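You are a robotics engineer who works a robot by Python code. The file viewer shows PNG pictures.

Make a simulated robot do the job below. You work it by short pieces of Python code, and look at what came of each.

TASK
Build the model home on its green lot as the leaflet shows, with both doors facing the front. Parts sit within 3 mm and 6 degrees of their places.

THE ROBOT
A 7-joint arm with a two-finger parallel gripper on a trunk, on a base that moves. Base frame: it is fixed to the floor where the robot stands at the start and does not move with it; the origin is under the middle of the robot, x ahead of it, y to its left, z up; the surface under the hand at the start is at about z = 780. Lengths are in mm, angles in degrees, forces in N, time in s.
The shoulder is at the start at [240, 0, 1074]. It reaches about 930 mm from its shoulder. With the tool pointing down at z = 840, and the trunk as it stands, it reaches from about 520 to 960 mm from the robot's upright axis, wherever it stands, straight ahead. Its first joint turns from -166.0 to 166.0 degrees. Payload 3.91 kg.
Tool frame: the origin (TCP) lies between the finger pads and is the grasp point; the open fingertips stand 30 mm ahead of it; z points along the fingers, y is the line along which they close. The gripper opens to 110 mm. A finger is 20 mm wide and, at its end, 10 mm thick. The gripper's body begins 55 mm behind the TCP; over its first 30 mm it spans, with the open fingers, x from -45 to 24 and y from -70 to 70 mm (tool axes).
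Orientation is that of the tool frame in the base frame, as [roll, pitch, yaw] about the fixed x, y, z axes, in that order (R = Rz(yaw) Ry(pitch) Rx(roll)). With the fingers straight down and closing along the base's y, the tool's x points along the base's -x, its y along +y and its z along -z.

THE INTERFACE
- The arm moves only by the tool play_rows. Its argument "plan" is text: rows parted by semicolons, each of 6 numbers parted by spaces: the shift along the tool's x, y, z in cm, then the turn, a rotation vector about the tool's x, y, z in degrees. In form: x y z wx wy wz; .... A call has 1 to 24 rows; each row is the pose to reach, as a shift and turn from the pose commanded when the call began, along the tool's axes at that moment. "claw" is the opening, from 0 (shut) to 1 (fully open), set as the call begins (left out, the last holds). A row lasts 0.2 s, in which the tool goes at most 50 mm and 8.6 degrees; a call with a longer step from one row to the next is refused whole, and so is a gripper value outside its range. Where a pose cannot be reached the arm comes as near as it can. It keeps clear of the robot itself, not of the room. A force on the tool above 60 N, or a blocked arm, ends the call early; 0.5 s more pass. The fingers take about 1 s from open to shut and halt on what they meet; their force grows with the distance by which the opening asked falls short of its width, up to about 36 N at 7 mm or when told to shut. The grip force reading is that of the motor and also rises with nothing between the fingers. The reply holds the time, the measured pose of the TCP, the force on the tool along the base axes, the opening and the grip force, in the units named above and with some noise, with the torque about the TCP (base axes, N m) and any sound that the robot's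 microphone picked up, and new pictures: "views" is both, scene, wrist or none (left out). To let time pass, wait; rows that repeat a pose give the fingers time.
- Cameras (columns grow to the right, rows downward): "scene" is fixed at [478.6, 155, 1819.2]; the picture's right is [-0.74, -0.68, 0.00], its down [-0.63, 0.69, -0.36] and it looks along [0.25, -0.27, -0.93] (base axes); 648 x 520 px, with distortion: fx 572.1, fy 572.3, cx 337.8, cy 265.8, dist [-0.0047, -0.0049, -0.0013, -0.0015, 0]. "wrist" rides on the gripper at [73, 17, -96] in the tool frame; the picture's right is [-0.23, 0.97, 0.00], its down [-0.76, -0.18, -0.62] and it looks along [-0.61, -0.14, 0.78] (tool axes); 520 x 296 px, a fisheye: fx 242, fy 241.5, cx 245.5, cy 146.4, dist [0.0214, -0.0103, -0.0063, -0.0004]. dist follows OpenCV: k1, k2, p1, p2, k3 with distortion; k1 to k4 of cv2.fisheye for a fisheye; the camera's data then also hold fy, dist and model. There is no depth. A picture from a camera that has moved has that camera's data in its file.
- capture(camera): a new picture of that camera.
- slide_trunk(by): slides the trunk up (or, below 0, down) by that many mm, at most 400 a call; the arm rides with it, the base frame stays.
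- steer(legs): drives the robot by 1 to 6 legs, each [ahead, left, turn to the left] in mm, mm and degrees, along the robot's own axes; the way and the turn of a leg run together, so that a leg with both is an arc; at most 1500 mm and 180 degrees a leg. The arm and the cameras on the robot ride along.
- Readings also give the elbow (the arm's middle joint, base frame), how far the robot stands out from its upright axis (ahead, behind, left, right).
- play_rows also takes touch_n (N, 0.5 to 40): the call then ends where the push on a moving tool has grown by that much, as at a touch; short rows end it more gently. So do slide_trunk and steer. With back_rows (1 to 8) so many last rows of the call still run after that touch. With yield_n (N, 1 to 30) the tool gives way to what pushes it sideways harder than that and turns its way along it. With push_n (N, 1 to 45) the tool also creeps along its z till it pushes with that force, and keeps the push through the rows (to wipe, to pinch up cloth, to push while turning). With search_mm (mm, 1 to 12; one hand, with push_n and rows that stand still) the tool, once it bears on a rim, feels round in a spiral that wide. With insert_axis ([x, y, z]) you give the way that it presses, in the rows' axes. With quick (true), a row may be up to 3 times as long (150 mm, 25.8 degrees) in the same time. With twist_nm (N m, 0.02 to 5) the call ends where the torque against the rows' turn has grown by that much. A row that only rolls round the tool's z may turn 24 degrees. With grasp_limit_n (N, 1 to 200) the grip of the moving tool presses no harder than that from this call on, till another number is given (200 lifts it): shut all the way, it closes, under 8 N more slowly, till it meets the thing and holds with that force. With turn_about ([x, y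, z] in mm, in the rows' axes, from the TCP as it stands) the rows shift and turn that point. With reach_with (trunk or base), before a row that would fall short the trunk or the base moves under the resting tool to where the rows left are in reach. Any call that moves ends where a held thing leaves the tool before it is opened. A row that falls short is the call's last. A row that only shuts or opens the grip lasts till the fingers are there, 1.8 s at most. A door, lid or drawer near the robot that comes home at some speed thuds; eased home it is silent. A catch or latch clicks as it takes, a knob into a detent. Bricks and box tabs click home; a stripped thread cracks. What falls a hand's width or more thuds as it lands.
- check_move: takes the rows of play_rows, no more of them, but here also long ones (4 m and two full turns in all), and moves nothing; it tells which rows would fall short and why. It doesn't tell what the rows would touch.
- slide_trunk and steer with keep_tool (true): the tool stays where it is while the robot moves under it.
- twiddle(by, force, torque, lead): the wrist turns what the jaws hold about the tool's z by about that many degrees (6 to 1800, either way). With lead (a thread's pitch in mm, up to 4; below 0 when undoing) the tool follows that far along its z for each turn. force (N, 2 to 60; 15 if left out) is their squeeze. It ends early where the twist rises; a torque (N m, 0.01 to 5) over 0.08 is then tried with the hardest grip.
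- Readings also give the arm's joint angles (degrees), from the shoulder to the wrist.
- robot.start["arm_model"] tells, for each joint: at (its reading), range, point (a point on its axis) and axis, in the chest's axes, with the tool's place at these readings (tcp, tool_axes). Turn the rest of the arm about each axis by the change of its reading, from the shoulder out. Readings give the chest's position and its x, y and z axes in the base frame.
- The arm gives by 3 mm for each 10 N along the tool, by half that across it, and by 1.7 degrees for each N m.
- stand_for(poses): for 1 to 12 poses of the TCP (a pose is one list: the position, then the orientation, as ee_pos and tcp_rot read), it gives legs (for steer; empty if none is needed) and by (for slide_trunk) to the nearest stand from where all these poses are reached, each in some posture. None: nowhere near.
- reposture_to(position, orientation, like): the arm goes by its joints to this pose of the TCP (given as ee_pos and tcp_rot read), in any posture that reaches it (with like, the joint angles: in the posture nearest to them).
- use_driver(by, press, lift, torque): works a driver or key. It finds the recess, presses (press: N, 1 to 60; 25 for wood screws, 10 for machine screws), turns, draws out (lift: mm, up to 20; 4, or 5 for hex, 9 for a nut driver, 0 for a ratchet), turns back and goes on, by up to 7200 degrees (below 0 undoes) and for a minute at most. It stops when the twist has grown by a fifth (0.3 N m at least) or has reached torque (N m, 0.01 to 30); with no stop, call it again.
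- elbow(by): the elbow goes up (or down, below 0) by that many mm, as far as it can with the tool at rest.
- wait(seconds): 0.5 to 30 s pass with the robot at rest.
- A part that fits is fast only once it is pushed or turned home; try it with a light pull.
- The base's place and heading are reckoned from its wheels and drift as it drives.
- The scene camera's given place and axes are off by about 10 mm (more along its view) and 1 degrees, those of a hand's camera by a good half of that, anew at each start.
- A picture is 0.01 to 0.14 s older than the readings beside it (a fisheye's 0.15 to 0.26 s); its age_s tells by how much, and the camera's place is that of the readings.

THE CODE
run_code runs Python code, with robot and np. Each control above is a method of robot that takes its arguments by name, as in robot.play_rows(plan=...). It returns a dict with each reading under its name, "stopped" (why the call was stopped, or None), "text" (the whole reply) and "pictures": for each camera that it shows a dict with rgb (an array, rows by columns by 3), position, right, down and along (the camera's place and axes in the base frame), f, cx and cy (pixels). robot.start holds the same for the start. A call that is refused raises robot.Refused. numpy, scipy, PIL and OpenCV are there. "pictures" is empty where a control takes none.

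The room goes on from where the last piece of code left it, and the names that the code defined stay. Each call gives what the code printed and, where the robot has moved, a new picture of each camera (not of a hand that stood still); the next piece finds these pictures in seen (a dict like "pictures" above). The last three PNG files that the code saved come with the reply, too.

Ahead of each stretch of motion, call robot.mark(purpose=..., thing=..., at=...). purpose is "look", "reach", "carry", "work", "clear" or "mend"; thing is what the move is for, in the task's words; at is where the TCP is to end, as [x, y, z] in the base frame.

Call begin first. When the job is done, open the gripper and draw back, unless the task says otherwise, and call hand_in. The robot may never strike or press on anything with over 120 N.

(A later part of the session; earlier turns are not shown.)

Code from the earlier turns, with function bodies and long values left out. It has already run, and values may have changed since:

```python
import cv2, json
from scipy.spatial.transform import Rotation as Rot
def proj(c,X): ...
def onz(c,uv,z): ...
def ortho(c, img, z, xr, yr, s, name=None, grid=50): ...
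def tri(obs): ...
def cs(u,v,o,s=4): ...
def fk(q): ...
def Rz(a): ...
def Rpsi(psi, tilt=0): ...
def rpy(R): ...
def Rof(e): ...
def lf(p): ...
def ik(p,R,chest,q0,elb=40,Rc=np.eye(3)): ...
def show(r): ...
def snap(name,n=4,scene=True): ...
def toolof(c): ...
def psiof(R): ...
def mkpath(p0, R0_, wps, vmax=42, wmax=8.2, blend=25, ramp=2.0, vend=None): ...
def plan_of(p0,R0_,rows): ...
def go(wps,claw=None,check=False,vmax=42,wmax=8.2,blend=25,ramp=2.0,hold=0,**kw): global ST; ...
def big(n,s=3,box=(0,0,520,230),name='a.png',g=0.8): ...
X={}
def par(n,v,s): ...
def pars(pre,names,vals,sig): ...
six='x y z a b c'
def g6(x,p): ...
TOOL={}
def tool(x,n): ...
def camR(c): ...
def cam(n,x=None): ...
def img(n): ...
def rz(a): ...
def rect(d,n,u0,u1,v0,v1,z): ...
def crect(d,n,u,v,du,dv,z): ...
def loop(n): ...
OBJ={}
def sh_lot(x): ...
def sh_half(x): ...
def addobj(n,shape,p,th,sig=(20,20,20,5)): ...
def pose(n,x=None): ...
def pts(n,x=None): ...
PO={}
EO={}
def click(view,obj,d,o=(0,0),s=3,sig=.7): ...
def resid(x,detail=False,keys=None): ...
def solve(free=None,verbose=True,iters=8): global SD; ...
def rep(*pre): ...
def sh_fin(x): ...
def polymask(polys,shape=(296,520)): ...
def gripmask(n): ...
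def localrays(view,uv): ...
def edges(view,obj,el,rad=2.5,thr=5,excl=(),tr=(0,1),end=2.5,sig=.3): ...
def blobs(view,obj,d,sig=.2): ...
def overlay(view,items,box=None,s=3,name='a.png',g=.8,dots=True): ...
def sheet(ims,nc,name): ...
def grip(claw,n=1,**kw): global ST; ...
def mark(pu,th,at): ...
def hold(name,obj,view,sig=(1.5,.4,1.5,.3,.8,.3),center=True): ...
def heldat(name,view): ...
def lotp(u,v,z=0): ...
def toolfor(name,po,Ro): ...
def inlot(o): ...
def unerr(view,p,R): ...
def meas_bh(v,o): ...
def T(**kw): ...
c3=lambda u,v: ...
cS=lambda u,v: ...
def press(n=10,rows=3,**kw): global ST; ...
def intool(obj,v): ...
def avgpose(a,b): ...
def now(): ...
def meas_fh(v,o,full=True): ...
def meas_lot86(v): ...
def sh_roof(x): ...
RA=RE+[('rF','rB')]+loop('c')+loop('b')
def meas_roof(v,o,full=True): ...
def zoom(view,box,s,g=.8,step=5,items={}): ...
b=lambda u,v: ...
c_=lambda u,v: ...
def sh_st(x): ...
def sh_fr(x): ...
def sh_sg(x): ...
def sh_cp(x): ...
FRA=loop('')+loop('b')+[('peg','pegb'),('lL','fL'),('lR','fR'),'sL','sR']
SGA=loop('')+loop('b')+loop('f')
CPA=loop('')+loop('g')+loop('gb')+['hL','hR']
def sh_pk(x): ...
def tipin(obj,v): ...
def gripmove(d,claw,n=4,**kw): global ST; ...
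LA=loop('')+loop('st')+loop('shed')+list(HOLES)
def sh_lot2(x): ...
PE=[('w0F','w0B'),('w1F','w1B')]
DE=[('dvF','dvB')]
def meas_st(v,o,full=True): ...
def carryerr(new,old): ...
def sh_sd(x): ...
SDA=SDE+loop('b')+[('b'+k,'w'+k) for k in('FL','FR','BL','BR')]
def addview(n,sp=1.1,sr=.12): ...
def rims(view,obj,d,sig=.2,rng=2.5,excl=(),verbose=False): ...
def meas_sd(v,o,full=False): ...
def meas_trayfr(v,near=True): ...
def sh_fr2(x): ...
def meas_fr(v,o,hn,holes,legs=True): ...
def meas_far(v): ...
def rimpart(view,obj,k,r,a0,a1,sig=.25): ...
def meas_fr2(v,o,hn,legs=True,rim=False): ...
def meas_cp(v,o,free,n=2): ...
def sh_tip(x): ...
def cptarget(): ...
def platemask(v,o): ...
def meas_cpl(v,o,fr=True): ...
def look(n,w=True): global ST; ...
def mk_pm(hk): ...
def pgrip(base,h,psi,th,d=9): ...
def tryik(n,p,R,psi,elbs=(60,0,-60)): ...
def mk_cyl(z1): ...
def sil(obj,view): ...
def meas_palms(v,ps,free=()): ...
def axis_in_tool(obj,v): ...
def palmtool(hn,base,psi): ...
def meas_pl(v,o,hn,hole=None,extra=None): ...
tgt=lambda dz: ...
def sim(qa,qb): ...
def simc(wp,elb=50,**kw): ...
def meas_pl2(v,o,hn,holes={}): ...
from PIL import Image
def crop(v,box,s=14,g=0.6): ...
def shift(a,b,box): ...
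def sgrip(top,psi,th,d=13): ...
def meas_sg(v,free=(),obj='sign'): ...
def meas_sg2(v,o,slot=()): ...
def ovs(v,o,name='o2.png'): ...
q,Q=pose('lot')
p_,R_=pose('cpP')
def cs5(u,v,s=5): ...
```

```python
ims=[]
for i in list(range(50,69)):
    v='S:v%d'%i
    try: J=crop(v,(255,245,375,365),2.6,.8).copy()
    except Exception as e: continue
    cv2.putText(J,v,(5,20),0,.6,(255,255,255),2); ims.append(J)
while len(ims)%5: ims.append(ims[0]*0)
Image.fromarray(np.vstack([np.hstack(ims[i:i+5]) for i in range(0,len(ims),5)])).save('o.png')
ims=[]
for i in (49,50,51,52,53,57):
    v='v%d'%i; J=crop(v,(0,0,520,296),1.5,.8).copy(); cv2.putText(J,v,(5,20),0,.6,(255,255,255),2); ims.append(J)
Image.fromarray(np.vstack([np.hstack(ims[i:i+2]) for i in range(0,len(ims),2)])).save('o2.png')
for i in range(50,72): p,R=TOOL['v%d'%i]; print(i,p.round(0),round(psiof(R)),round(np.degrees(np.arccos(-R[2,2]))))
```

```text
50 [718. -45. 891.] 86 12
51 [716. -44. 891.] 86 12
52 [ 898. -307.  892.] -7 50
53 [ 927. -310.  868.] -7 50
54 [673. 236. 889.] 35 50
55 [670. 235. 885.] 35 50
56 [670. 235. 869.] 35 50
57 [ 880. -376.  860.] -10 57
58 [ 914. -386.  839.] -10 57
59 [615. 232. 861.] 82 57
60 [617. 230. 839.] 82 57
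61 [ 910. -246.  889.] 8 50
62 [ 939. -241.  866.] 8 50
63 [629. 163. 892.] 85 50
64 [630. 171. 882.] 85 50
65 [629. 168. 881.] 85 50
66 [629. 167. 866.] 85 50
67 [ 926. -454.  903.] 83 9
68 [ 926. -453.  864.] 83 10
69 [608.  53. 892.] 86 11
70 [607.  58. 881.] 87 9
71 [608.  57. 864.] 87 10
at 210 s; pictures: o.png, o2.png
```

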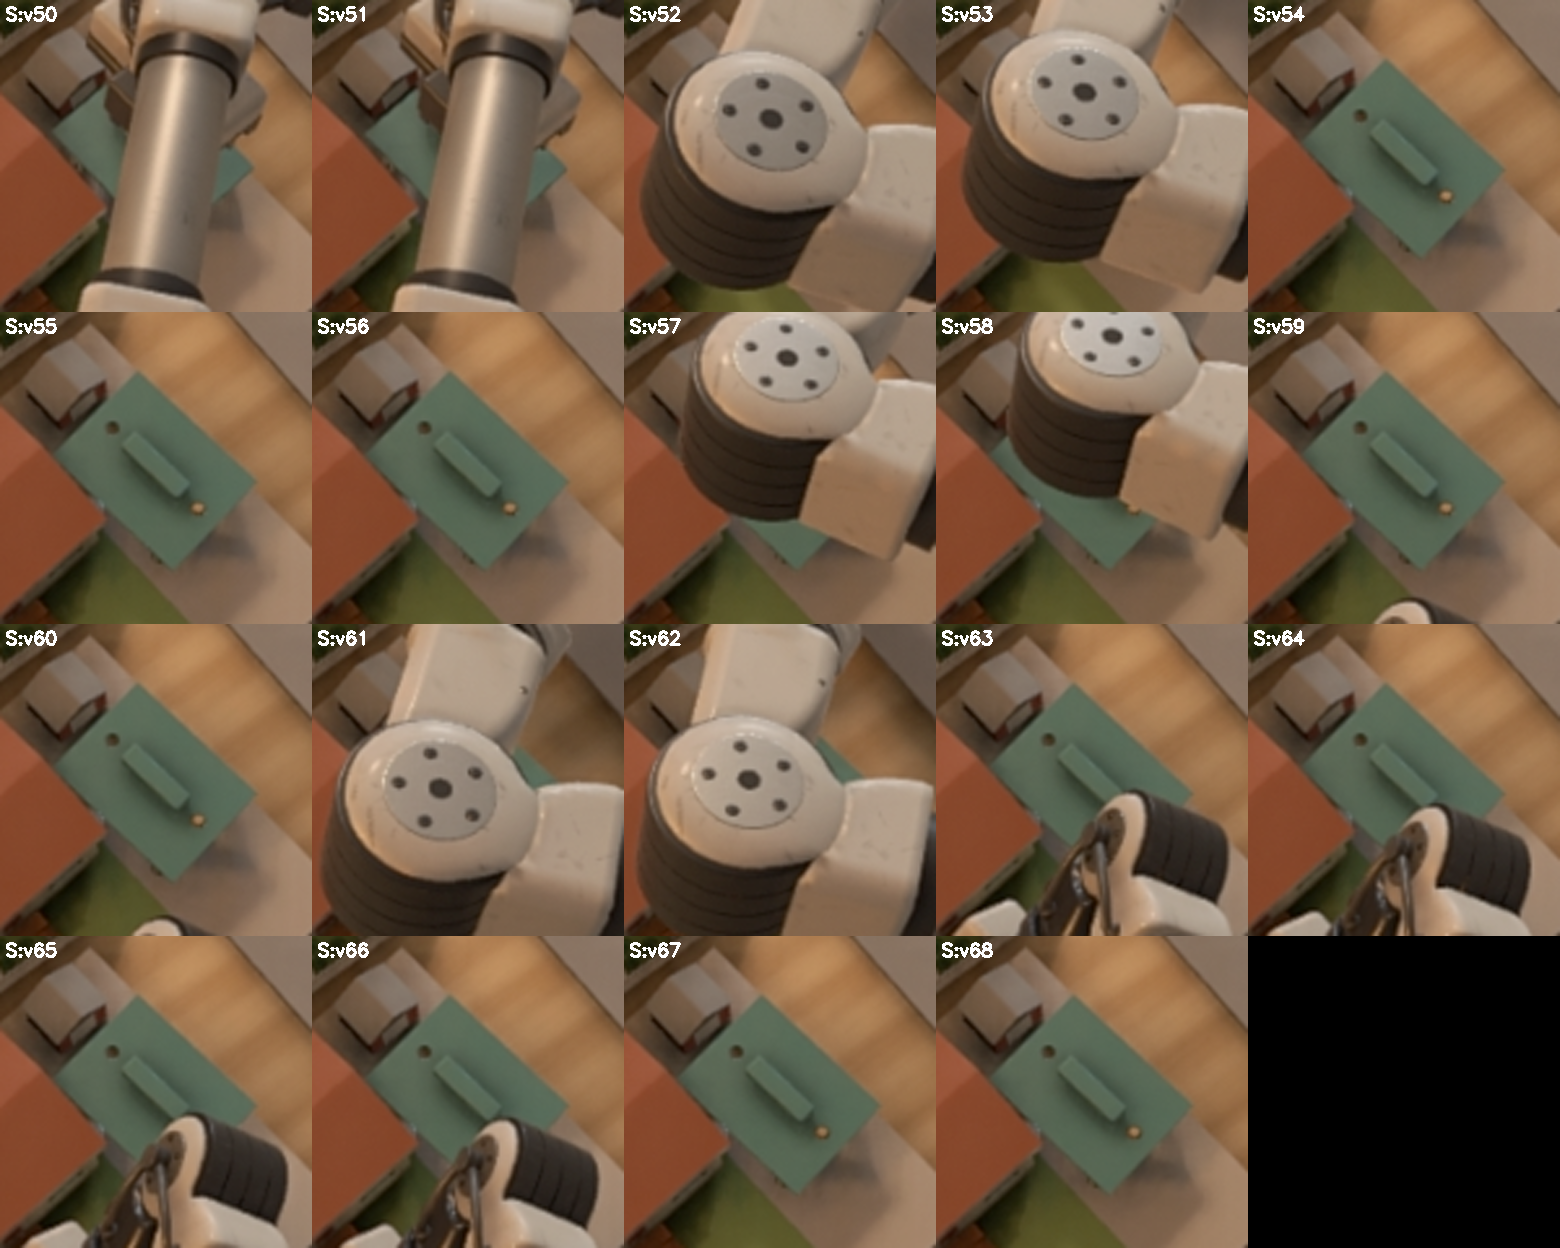

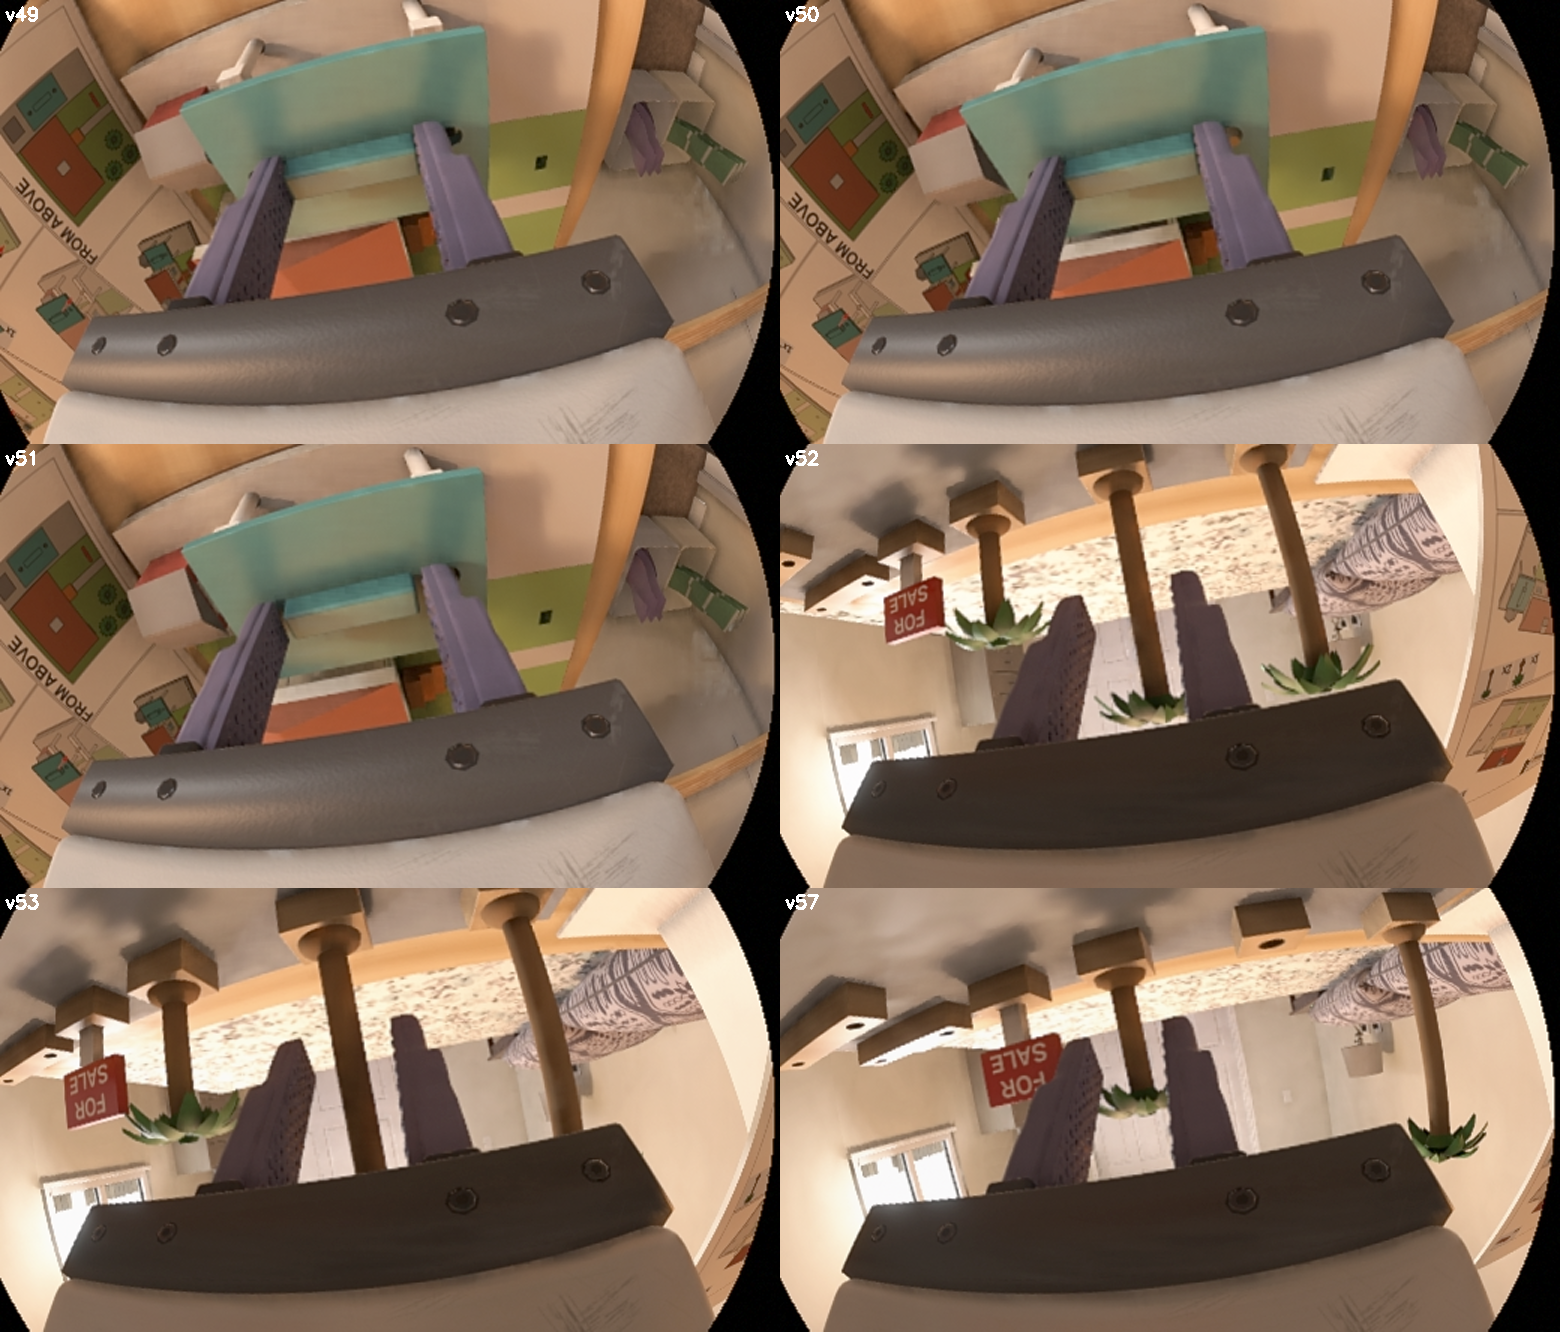

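```python
po,Ro=pose(heldat('sgH','v71')); addobj('sgP','sg',po,X['lot.t']+.3,(1,1,1,1))
def cgrip(o='cpN',gap=2.2,du=0):
    p,R=pose(o); Rt=np.c_[R[:,1],R[:,0],-R[:,2]]   # tool x = plate's y (toward the front)
    return p+R@[0,-du,31.5+gap],Rt
tg,Rg=cgrip(); print(tg,psiof(Rg),Rg,np.linalg.det(Rg))
p0,Ra=now()
wp=[(p0-Ra@[0,0,52],Ra),(lotp(-45,-110,135),Rpsi(76,12)),(lotp(15,-165,125),Rpsi(62,14))]
wp2=[(tg-Rg@[0,0,32]+[0,-10,0],Rpsi(20,9)),(tg-Rg@[0,0,22],Rg)]
simc(wp+wp2,blend=20,vmax=32,ramp=3); go(wp+wp2,check=True)
```

```text
[707.86 -34.2  892.5 ] 0.8913997910662158 [[-0.99 -0.02  0.12]
 [-0.02  1.   -0.  ]
 [-0.12 -0.01 -0.99]] 0.9999999999999997
[608.  56. 869.] cam [581. -31. 957.] [-102.   98.   93.  141.   95.   87.   54.] 0.0
[608.  53. 884.] cam [581. -33. 973.] [-102.   98.   90.  141.   93.   89.   54.] 0.0
[609.  48. 907.] cam [582. -39. 996.] [-102.   98.   86.  141.   90.   92.   54.] 0.0
[624.  31. 921.] cam [ 592.  -55. 1009.] [-97.  97.  83. 140.  88.  95.  53.] 0.0
[644.   9. 929.] cam [ 606.  -76. 1015.] [-91.  97.  82. 139.  88.  97.  52.] 0.0
[664. -13. 934.] cam [ 620.  -97. 1019.] [-85.  97.  81. 137.  88.  98.  52.] 0.0
[685. -35. 932.] cam [ 634. -115. 1016.] [-80.  97.  82. 136.  90.  98.  54.] 0.0
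[706. -57. 929.] cam [ 647. -133. 1011.] [-74.  97.  83. 133.  91.  97.  56.] 0.0
[713. -63. 927.] cam [ 646. -132. 1009.] [-73.  97.  84. 133.  92.  96.  61.] 0.0
[715. -64. 926.] cam [ 640. -123. 1010.] [-74.  97.  84. 133.  92.  94.  69.] 0.0
[714. -60. 925.] cam [ 633. -108. 1011.] [-76.  97.  84. 134.  92.  92.  79.] 0.0
[710. -53. 925.] cam [ 624.  -89. 1012.] [-79.  97.  84. 134.  91.  90.  88.] 0.0
[707. -48. 924.] cam [ 619.  -70. 1012.] [-81.  97.  84. 134.  90.  88.  98.] 0.0
[705. -43. 922.] cam [ 616.  -53. 1012.] [-82.  97.  84. 134.  89.  87. 107.] 0.0
[705. -40. 920.] cam [ 616.  -37. 1011.] [-83.  97.  84. 133.  88.  85. 117.] 0.0
[705. -37. 917.] cam [ 619.  -24. 1009.] [-84.  97.  85. 133.  87.  84. 125.] 0.0
[705. -35. 915.] cam [ 621.  -16. 1008.] [-84.  98.  85. 132.  86.  84. 129.] 0.0
[705. -34. 914.] cam [ 622.  -13. 1007.] [-84.  98.  85. 132.  86.  84. 131.] 0.0
15 every row is in reach
at 210 s; pictures: scene, wrist
```

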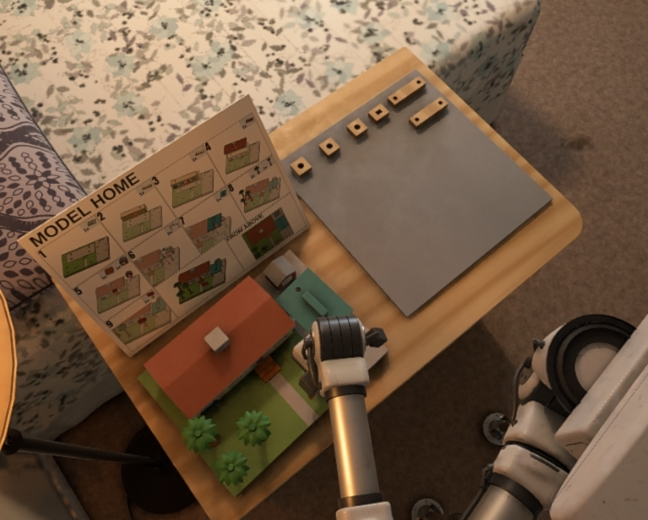

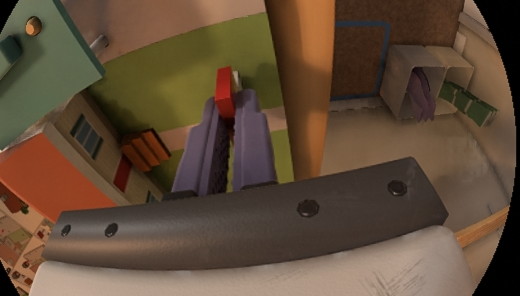

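```python
mark('clear','FOR SALE sign',wp[0][0]); grip(30/110)
mark('mend','carport roof',tg)
go(wp,blend=20,vmax=32,ramp=3)
look('v72')
overlay('v72',{'cpN':CPA,'roofP':RA,'f1P':FRA,'f2P':FRA,'lot':LA+DE,'sgP':SGA,'sdP':SDA},(60,0,440,230),4,'o.png',.8)
```

```text
t 211.2 pos [608.1, 57.2, 864.2] rot [-179.8, 9.6, -93.2] F [-0.3, -0.5, 0.6] T [-0.03, 0.03, 0.0] w 30.1 ff 0.1 
 q [-102.0, 93.4, 92.8, 140.7, 98.0, 91.0, 54.5] chest [243.9, -140.6, 1073.7] base [103.4, -141.3, 0.2] stopped None
  mean force [-0.98, -0.77, 0.2]
  joints allow a turn about the tool's z of [110.0, -230.0]
t 213.7 pos [719.9, -72.6, 924.7] rot [-179.9, 14.0, -118.0] F [0.4, -0.2, 0.6] T [-0.02, 0.04, -0.02] w 30.1 ff 0.1 
 q [-70.7, 101.0, 85.8, 132.1, 90.7, 93.5, 56.6] chest [243.9, -140.7, 1073.7] base [103.3, -141.3, 0.2] stopped None
  joints allow a turn about the tool's z of [110.0, -230.0]
 rows 10 now [720.51 -73.32 925.62] psi 61.98 err [ 0.4  -2.42 -0.48] [-0.03 -0.09 -0.02]
  meanF [-0.24, -0.18, 0.0] [0.03, 0.01, 0.02]
at 214 s; pictures: scene, wrist, o.png
```

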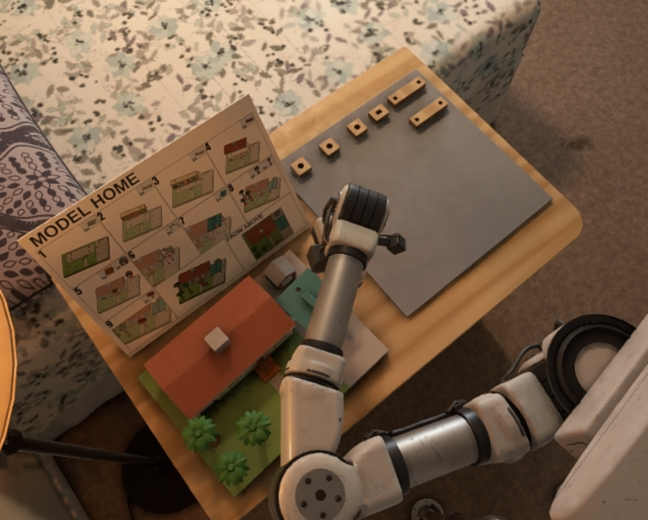

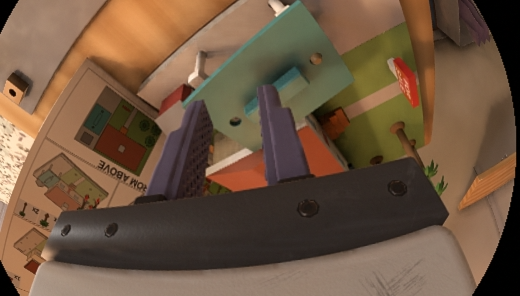

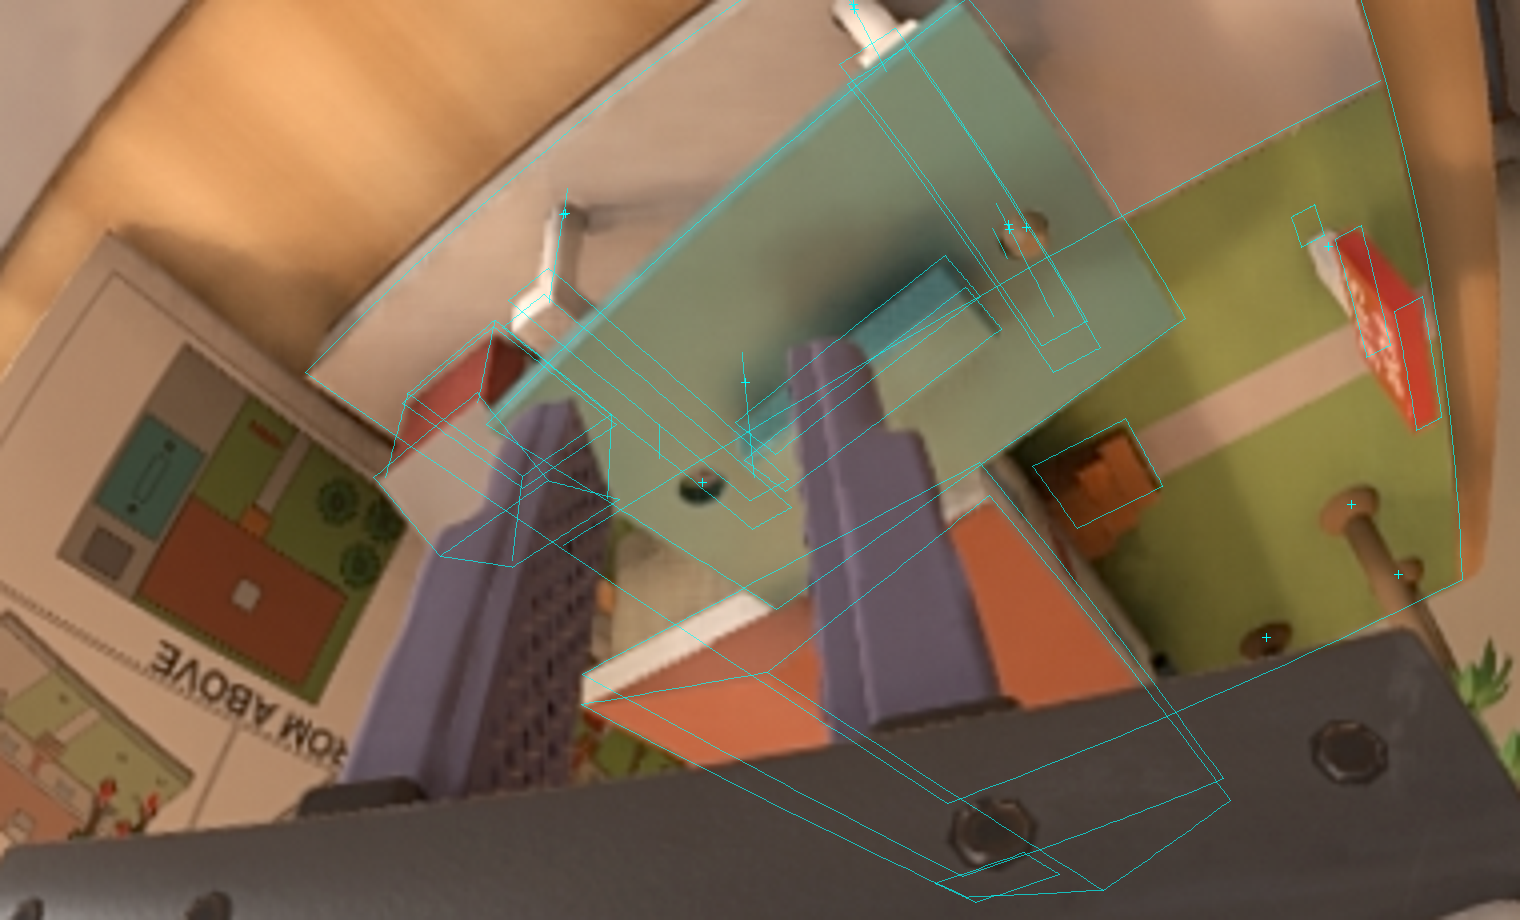

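```python
v='v72'
for it in range(3):
    r=[4,2.5,1.7][it]
    edges(v,'cpN',[('FL','BL')],rad=r,tr=(.1,1)); edges(v,'cpN',[('BL','BR')],rad=r,tr=(0,.3)); edges(v,'cpN',[('bFL','bFR')],rad=min(r,2),tr=(.25,.7))
    edges(v,'lot',DE,rad=r,tr=(0,.28)); edges(v,'lot',PE,rad=r,tr=(.5,.95)); edges(v,'lot',[('FL','FR')],rad=min(r,2),tr=(.1,.9),thr=3)
    edges(v,'roofP',[('FL','BL')],rad=r,tr=(.5,.95)); edges(v,'lot',[('FR','BR')],rad=min(r,2),tr=(.5,.98))
    solve([v+'.'],verbose=it==2,iters=3)
rep(v+'.')
solve(['v72.','cpN.']); print(inlot('cpN')); rep('v72.')
overlay('v72',{'cpN':CPA,'f1P':FRA,'f2P':FRA,'lot':LA+DE,'sdP':SDA},(160,35,250,135),10,'o.png',.8)
overlay('v72',{'cpN':CPA,'f1P':FRA,'f2P':FRA,'lot':LA+DE},(250,0,340,80),11,'o2.png',.8)
```

```text
rms 0.19
v72. x=-1.17(0.20) y=-1.25(0.17) z=0.89(0.41) a=-0.12(0.08) b=0.02(0.09) c=0.02(0.07)
rms 0.18
(array([   4.65, -128.93,   57.93]), array([-6.76,  0.62, 94.09]))
v72. x=-1.08(0.25) y=-1.14(0.21) z=0.72(0.43) a=-0.12(0.08) b=0.04(0.10) c=0.03(0.07)
at 214 s; pictures: o.png, o2.png
```

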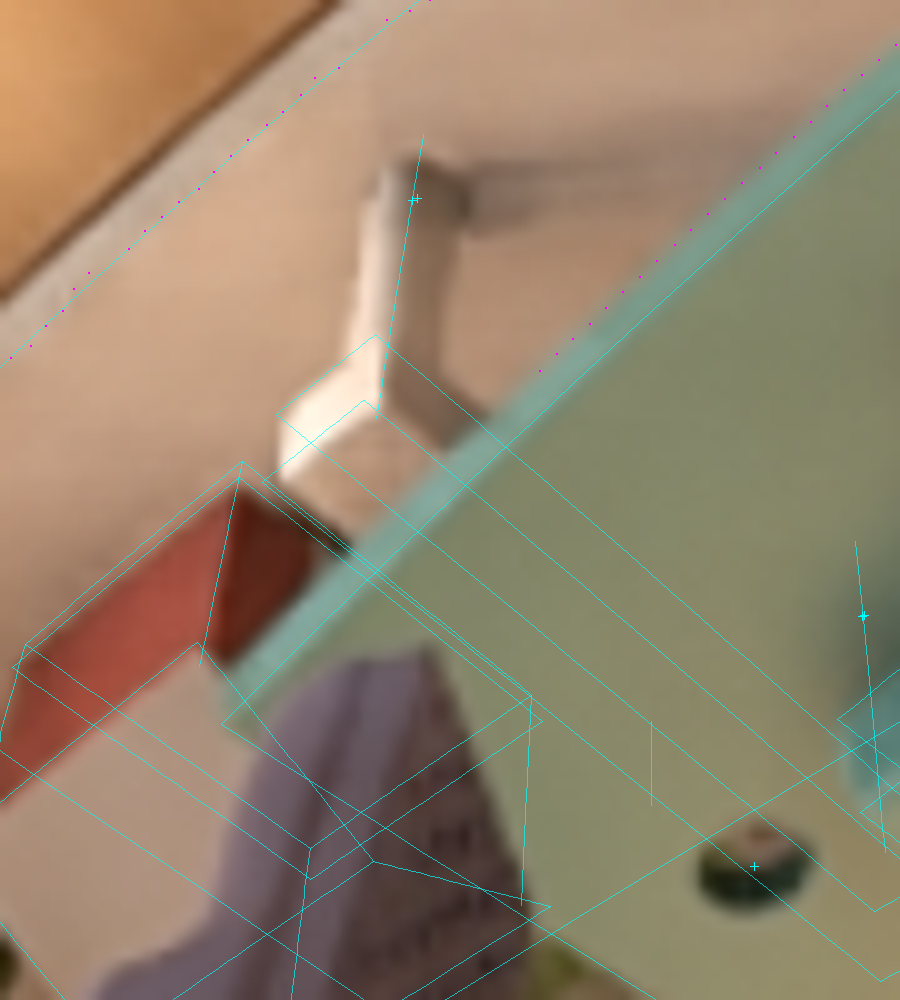

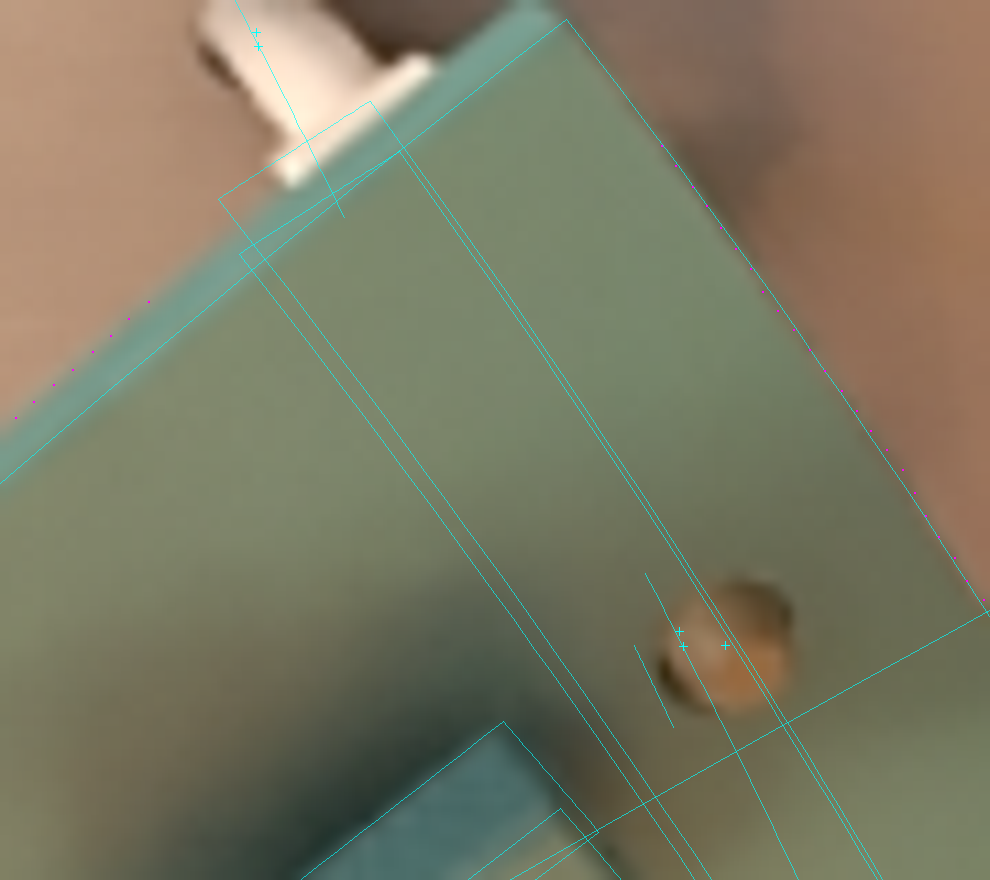

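```python
def backz(v,uv,z):
    from scipy.optimize import least_squares
    c=cam(v); r=least_squares(lambda a:proj(c,lotp(a[0],a[1],z))-uv,[0,-130]); return r.x
for uv in((281,478),(380,405)): print(backz('v72',cs5(*uv,10)+[160,35],46))
for uv in((265,152),(420,52)): print(backz('v72',cs5(*uv,11)+[250,0],37))
tg,Rg=cgrip()
go([(tg-Rg@[0,0,30]+[0,-8,0],Rpsi(18,9)),(tg-Rg@[0,0,20],Rg)],blend=15,vmax=25,ramp=2,claw=28/110)
look('v73'); carryerr('v73','v72')
overlay('v73',{'cpN':CPA,'roofP':RA,'lot':LA+DE,'sdP':SDA},(60,0,440,230),4,'o.png',.8)
```

```text
[  54.67 -171.06]
[  43.98 -170.71]
[ -27.75 -171.61]
[ -39.5  -171.68]
t 216.7 pos [705.2, -31.9, 912.5] rot [-179.5, 6.5, -179.3] F [-0.1, -0.4, 0.4] T [-0.01, -0.02, 0.01] w 26.9 ff 0.1 
 q [-84.2, 93.4, 84.3, 132.0, 88.1, 87.2, 131.3] chest [244.2, -139.8, 1074.7] base [103.3, -141.3, 0.2] stopped None
  joints allow a turn about the tool's z of [40.0, -300.0]
 rows 10 now [704.98 -32.73 912.64] psi 0.68 err [-0.54  1.08  0.29] [ 0.04  0.22 -0.11]
  meanF [0.04, -0.02, 0.17] [0.01, 0.01, 0.03]
at 217 s; pictures: scene, wrist, o.png
```

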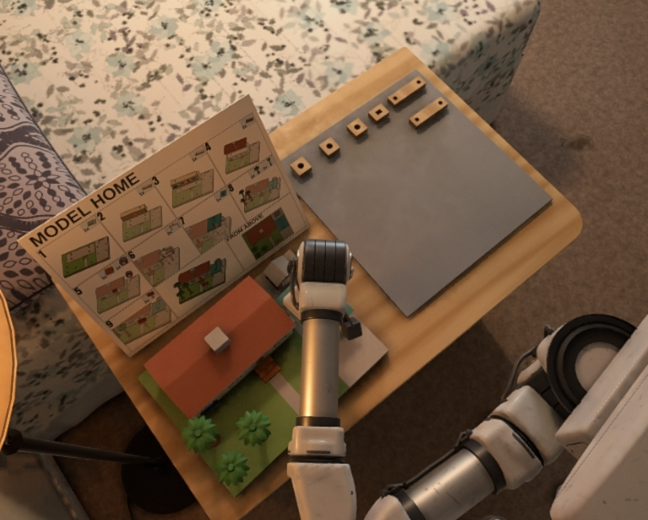

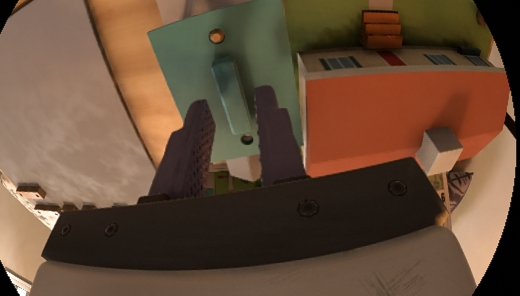

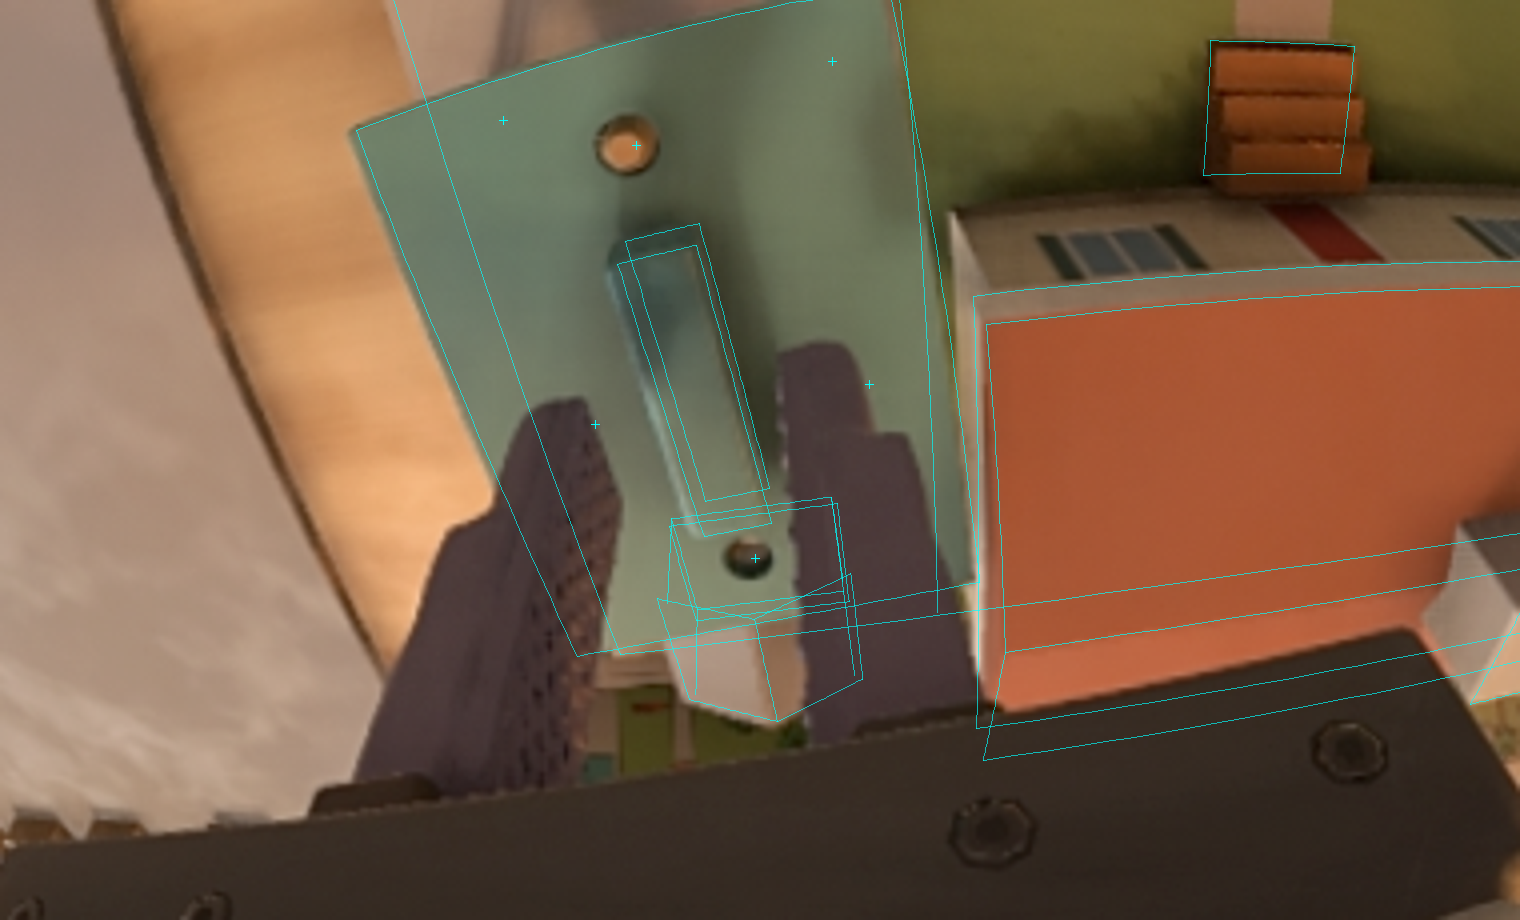

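```python
def meas_cpN(v,o='cpN',free=(),holes=True):
    for it in range(3):
        r=[4,2.5,1.7][it]
        edges(v,o,[('FL','BL')],rad=r,tr=(0,.9)); edges(v,o,[('FL','FR')],rad=r,tr=(0,.55)); edges(v,o,[('BL','BR')],rad=r,tr=(0,.3),thr=3)
        edges(v,'roofP',[('FL','BL')],rad=r,tr=(.2,.97)); edges(v,'roofP',[('FL','rF')],rad=min(r,2.5),tr=(.05,.9)); edges(v,'lot',PE,rad=r,tr=(.5,.97))
        if holes: rims(v,o,{'hL':4.8,'hR':4.8},sig=.4,rng=2.5)
        solve([v+'.']+list(free),verbose=it==2,iters=3)
    rep(v+'.',*free); print(inlot(o))
print({k:(Q.T@(p-pose('lot')[0])).round(0) for k,p in pts('roofP').items()})
meas_cpN('v73'); meas_cpN('v73',free=['cpN.']); print(intool('cpN','v73'))
overlay('v73',{'cpN':CPA,'roofP':RA,'lot':PE},(120,0,420,200),5,'o.png',.8)
```

```text
{'FR': array([125., -80.,  61.]), 'FL': array([  1., -81.,  61.]), 'BL': array([ -2., 151.,  61.]), 'BR': array([122., 152.,  61.]), 'bFR': array([125., -80.,  51.]), 'bFL': array([  1., -81.,  51.]), 'bBL': array([ -2., 151.,  51.]), 'bBR': array([122., 152.,  51.]), 'cFR': array([ 77.,  21., 100.]), 'cFL': array([ 47.,  21., 100.]), 'cBL': array([ 47.,  50., 100.]), 'cBR': array([ 77.,  50., 100.]), 'cbFR': array([77., 21., 75.]), 'cbFL': array([47., 21., 75.]), 'cbBL': array([47., 50., 75.]), 'cbBR': array([77., 50., 75.]), 'rF': array([ 63., -81.,  78.]), 'rB': array([ 60., 152.,  78.])}
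  pt ('v73', 'cpN', 'hL') [ 0.36 -1.07]
rms 0.28
v73. x=-0.29(0.17) y=0.10(0.14) z=0.35(0.22) a=-0.04(0.11) b=-0.01(0.12) c=0.09(0.08)
(array([   4.65, -128.93,   57.93]), array([-6.76,  0.62, 94.09]))
  pt ('v73', 'cpN', 'hL') [ 0.41 -1.03]
rms 0.21
v73. x=-0.31(0.19) y=0.11(0.14) z=0.34(0.28) a=-0.04(0.11) b=-0.01(0.12) c=0.08(0.09)
cpN. x=711.86(0.08) y=-34.28(0.06) z=859.03(0.13) a=-0.82(0.21) b=-6.75(0.08) c=4.45(0.11)
(array([   4.65, -128.92,   57.93]), array([-6.77,  0.65, 94.06]))
(array([-0.89, -1.51, 54.91]), array([-0.2 , -0.06, 89.91]))
at 217 s; pictures: o.png
```

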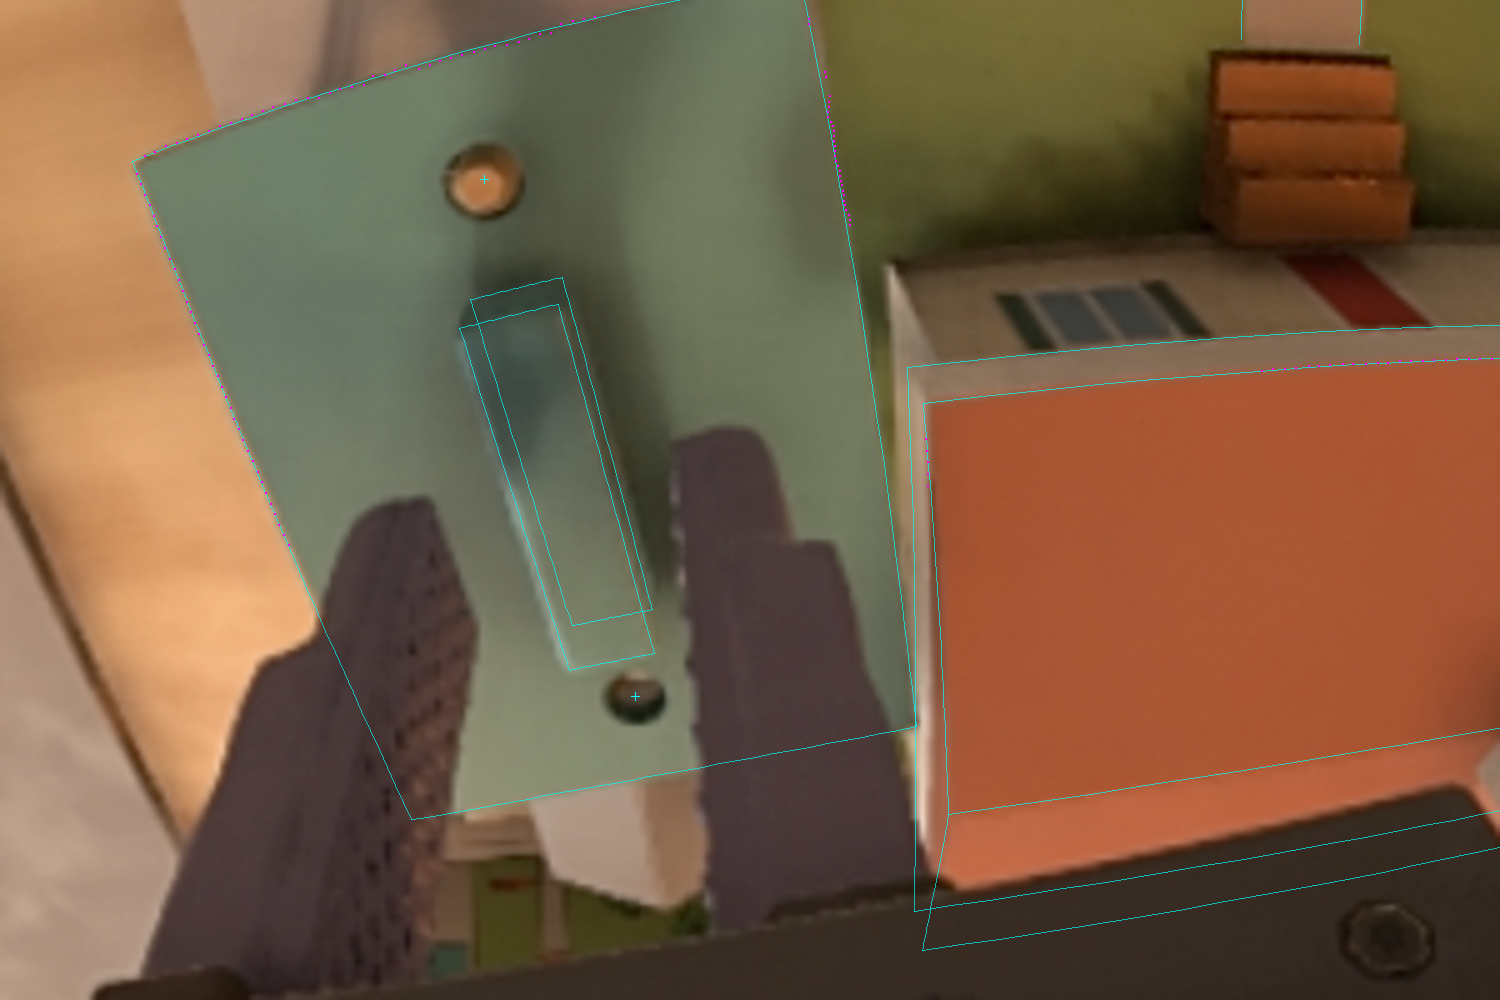

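```python
tg,Rg=cgrip(gap=2.5)
go([unerr('v73',tg,Rg)],vmax=7,touch_n=4)
look('v74'); carryerr('v74','v73'); meas_cpN('v74',holes=False); print(intool('cpN','v74'))
overlay('v74',{'cpN':CPA,'roofP':RA,'lot':PE},(120,0,420,200),5,'o.png',.8)
```

```text
t 218.7 pos [710.4, -33.6, 891.1] rot [-179.3, 6.5, -179.1] F [0.0, 0.9, -0.4] T [0.01, 0.01, -0.01] w 26.9 ff 0.0 
 q [-83.4, 91.8, 87.0, 131.7, 91.3, 86.3, 130.8] chest [244.3, -140.2, 1073.4] base [103.3, -141.3, 0.2] stopped None
  joints allow a turn about the tool's z of [40.0, -300.0]
 rows 5 now [709.73 -34.47 891.38] psi 0.84 err [ 1.58 -0.41 -1.07] [-0.1   0.23  0.15]
  meanF [0.16, -0.38, 0.18] [0.01, 0.01, -0.04]
  edge ('v74', 'roofP', 'FL', 'rF') 9 0.88
rms 0.25
v74. x=-0.49(0.12) y=0.09(0.10) z=0.73(0.19) a=-0.00(0.11) b=-0.03(0.12) c=0.08(0.09)
(array([   4.65, -128.92,   57.93]), array([-6.77,  0.65, 94.06]))
(array([ 1.09,  0.37, 33.27]), array([-0.21, -0.04, 89.84]))
at 219 s; pictures: scene, wrist, o.png
```

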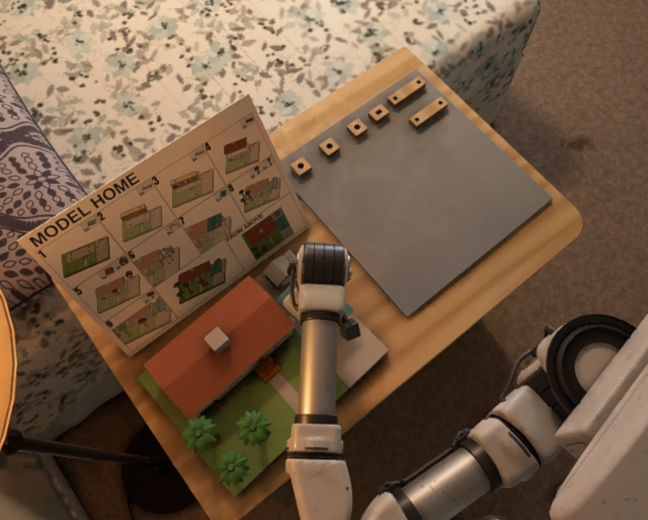

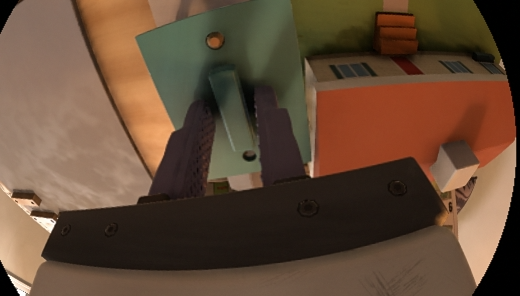

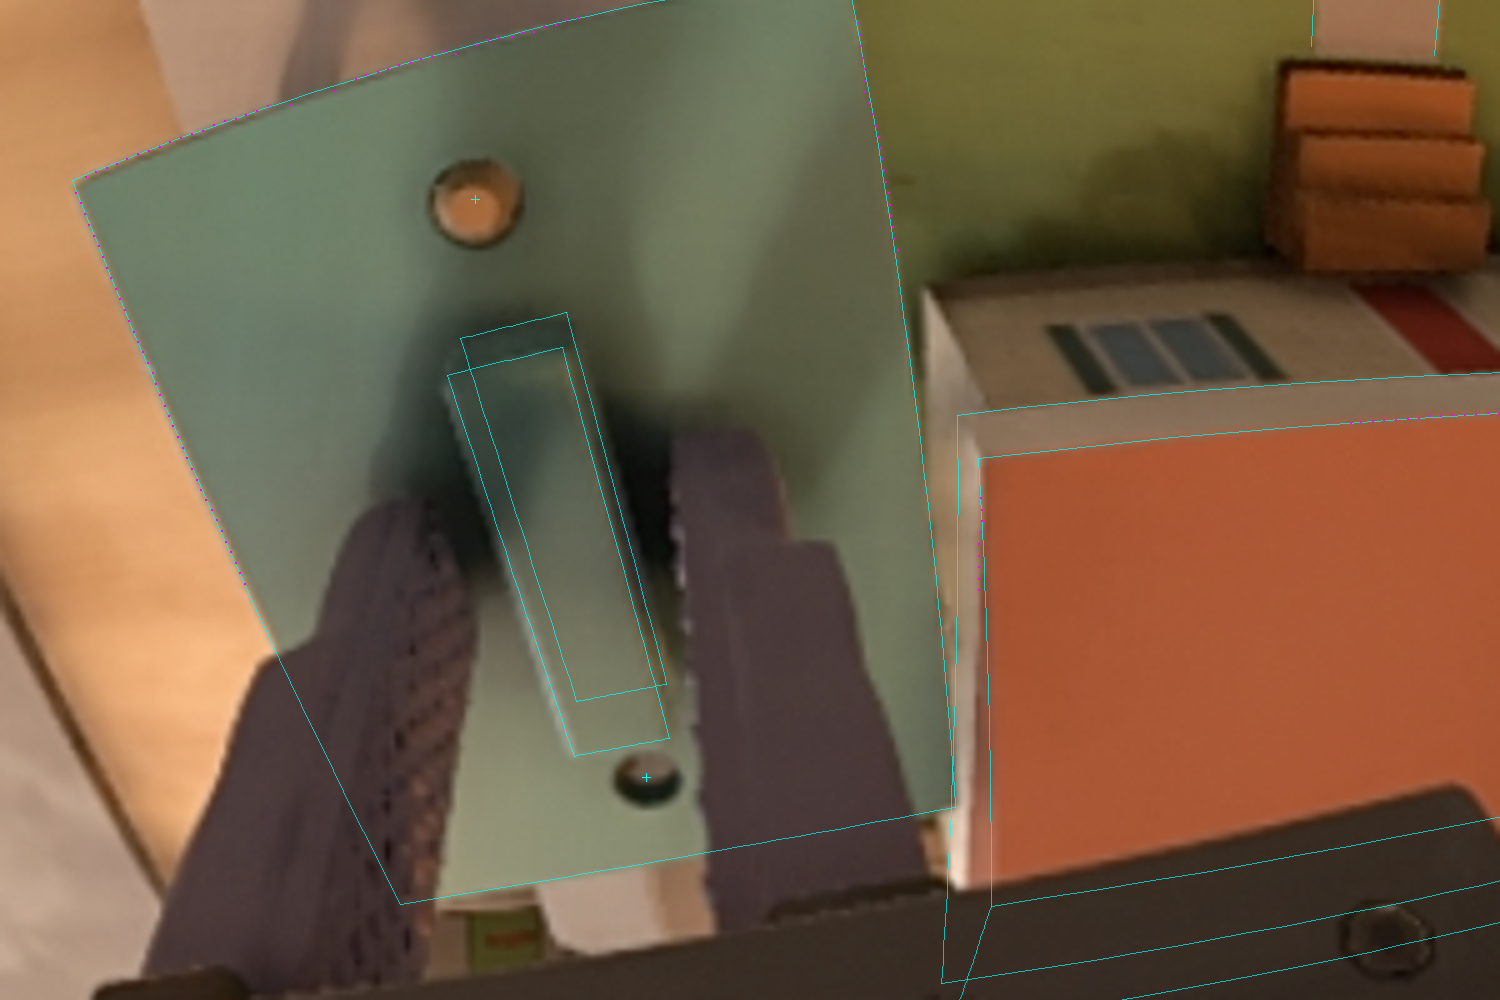

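```python
hold('cpM','cpN','v74',sig=(.6,.3,.6,.5,1.5,.5))
grip(0,grasp_limit_n=18)
def plate_at(hole,key,pitch):   # pose of the plate with a hole's lower mouth at a lot point
    R=pose('lot')[1]@Rot.from_euler('y',-pitch,degrees=True).as_matrix()@rz(90)
    return lotp(*hole)-R@[0,40 if key=='hL' else -40,-6],R
p0,Ra=now()
pA_=unerr('v74',*toolfor('cpM',*plate_at((49.3,-131.2,58.8),'hR',6.5)))
print(pA_[0]-p0)
go([(p0+[0,0,1.8],Ra),pA_],vmax=2,wmax=1.3,blend=1,touch_n=8)
look('v75'); carryerr('v75','v74'); o=heldat('cpM','v75'); meas_cpN('v75',o,free=['cpM.'],holes=False)
def holes_(o):
    p,R=pose(o); q,Q=pose('lot'); print('lower mouths',Q.T@(p+R@[0,40,-6]-q),Q.T@(p+R@[0,-40,-6]-q))
holes_(o)
overlay('v75',{o:CPA,'roofP':RA,'lot':PE},(120,0,420,200),5,'o.png',.8)
```

```text
t 220.6 pos [710.0, -33.9, 891.5] rot [-179.6, 6.8, -179.1] F [0.4, -0.3, 0.2] T [-0.01, 0.03, 0.0] w 13.1 ff 16.5 
 q [-83.4, 91.8, 87.0, 131.9, 91.5, 86.3, 130.6] chest [244.2, -140.2, 1073.5] base [103.3, -141.3, 0.2] stopped None
  mean force [-0.11, 0.04, 0.19]
  joints allow a turn about the tool's z of [40.0, -300.0]
[ 4.7  -2.32  2.12]
t 223.1 pos [713.4, -37.1, 895.3] rot [180.0, 6.4, 176.6] F [0.3, 0.7, -1.1] T [-0.01, -0.01, 0.0] w 13.1 ff 16.4 
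 q [-82.4, 92.1, 86.8, 131.0, 90.9, 86.5, 134.6] chest [244.3, -140.2, 1073.4] base [103.3, -141.3, 0.2] stopped None
  joints allow a turn about the tool's z of [30.0, -310.0]
 rows 7 now [713.25 -36.94 895.05] psi -3.35 err [-0.63 -0.19  1.25] [-0.02 -0.2   0.02]
  meanF [0.15, -0.2, -0.26] [0.01, 0.01, -0.02]
rms 0.22
v75. x=-0.53(0.65) y=0.57(0.25) z=0.50(0.94) a=-0.01(0.12) b=-0.02(0.12) c=0.20(0.17)
cpM. x=0.99(0.11) y=0.06(0.16) z=33.21(0.39) a=-0.04(0.47) b=0.28(0.61) c=0.26(0.21)
(array([   8.31, -130.95,   61.3 ]), array([-6.42, -0.05, 89.89]))
lower mouths [ -30.77 -130.86   50.86] [  48.73 -131.03   59.81]
at 224 s; pictures: scene, wrist, o.png
```

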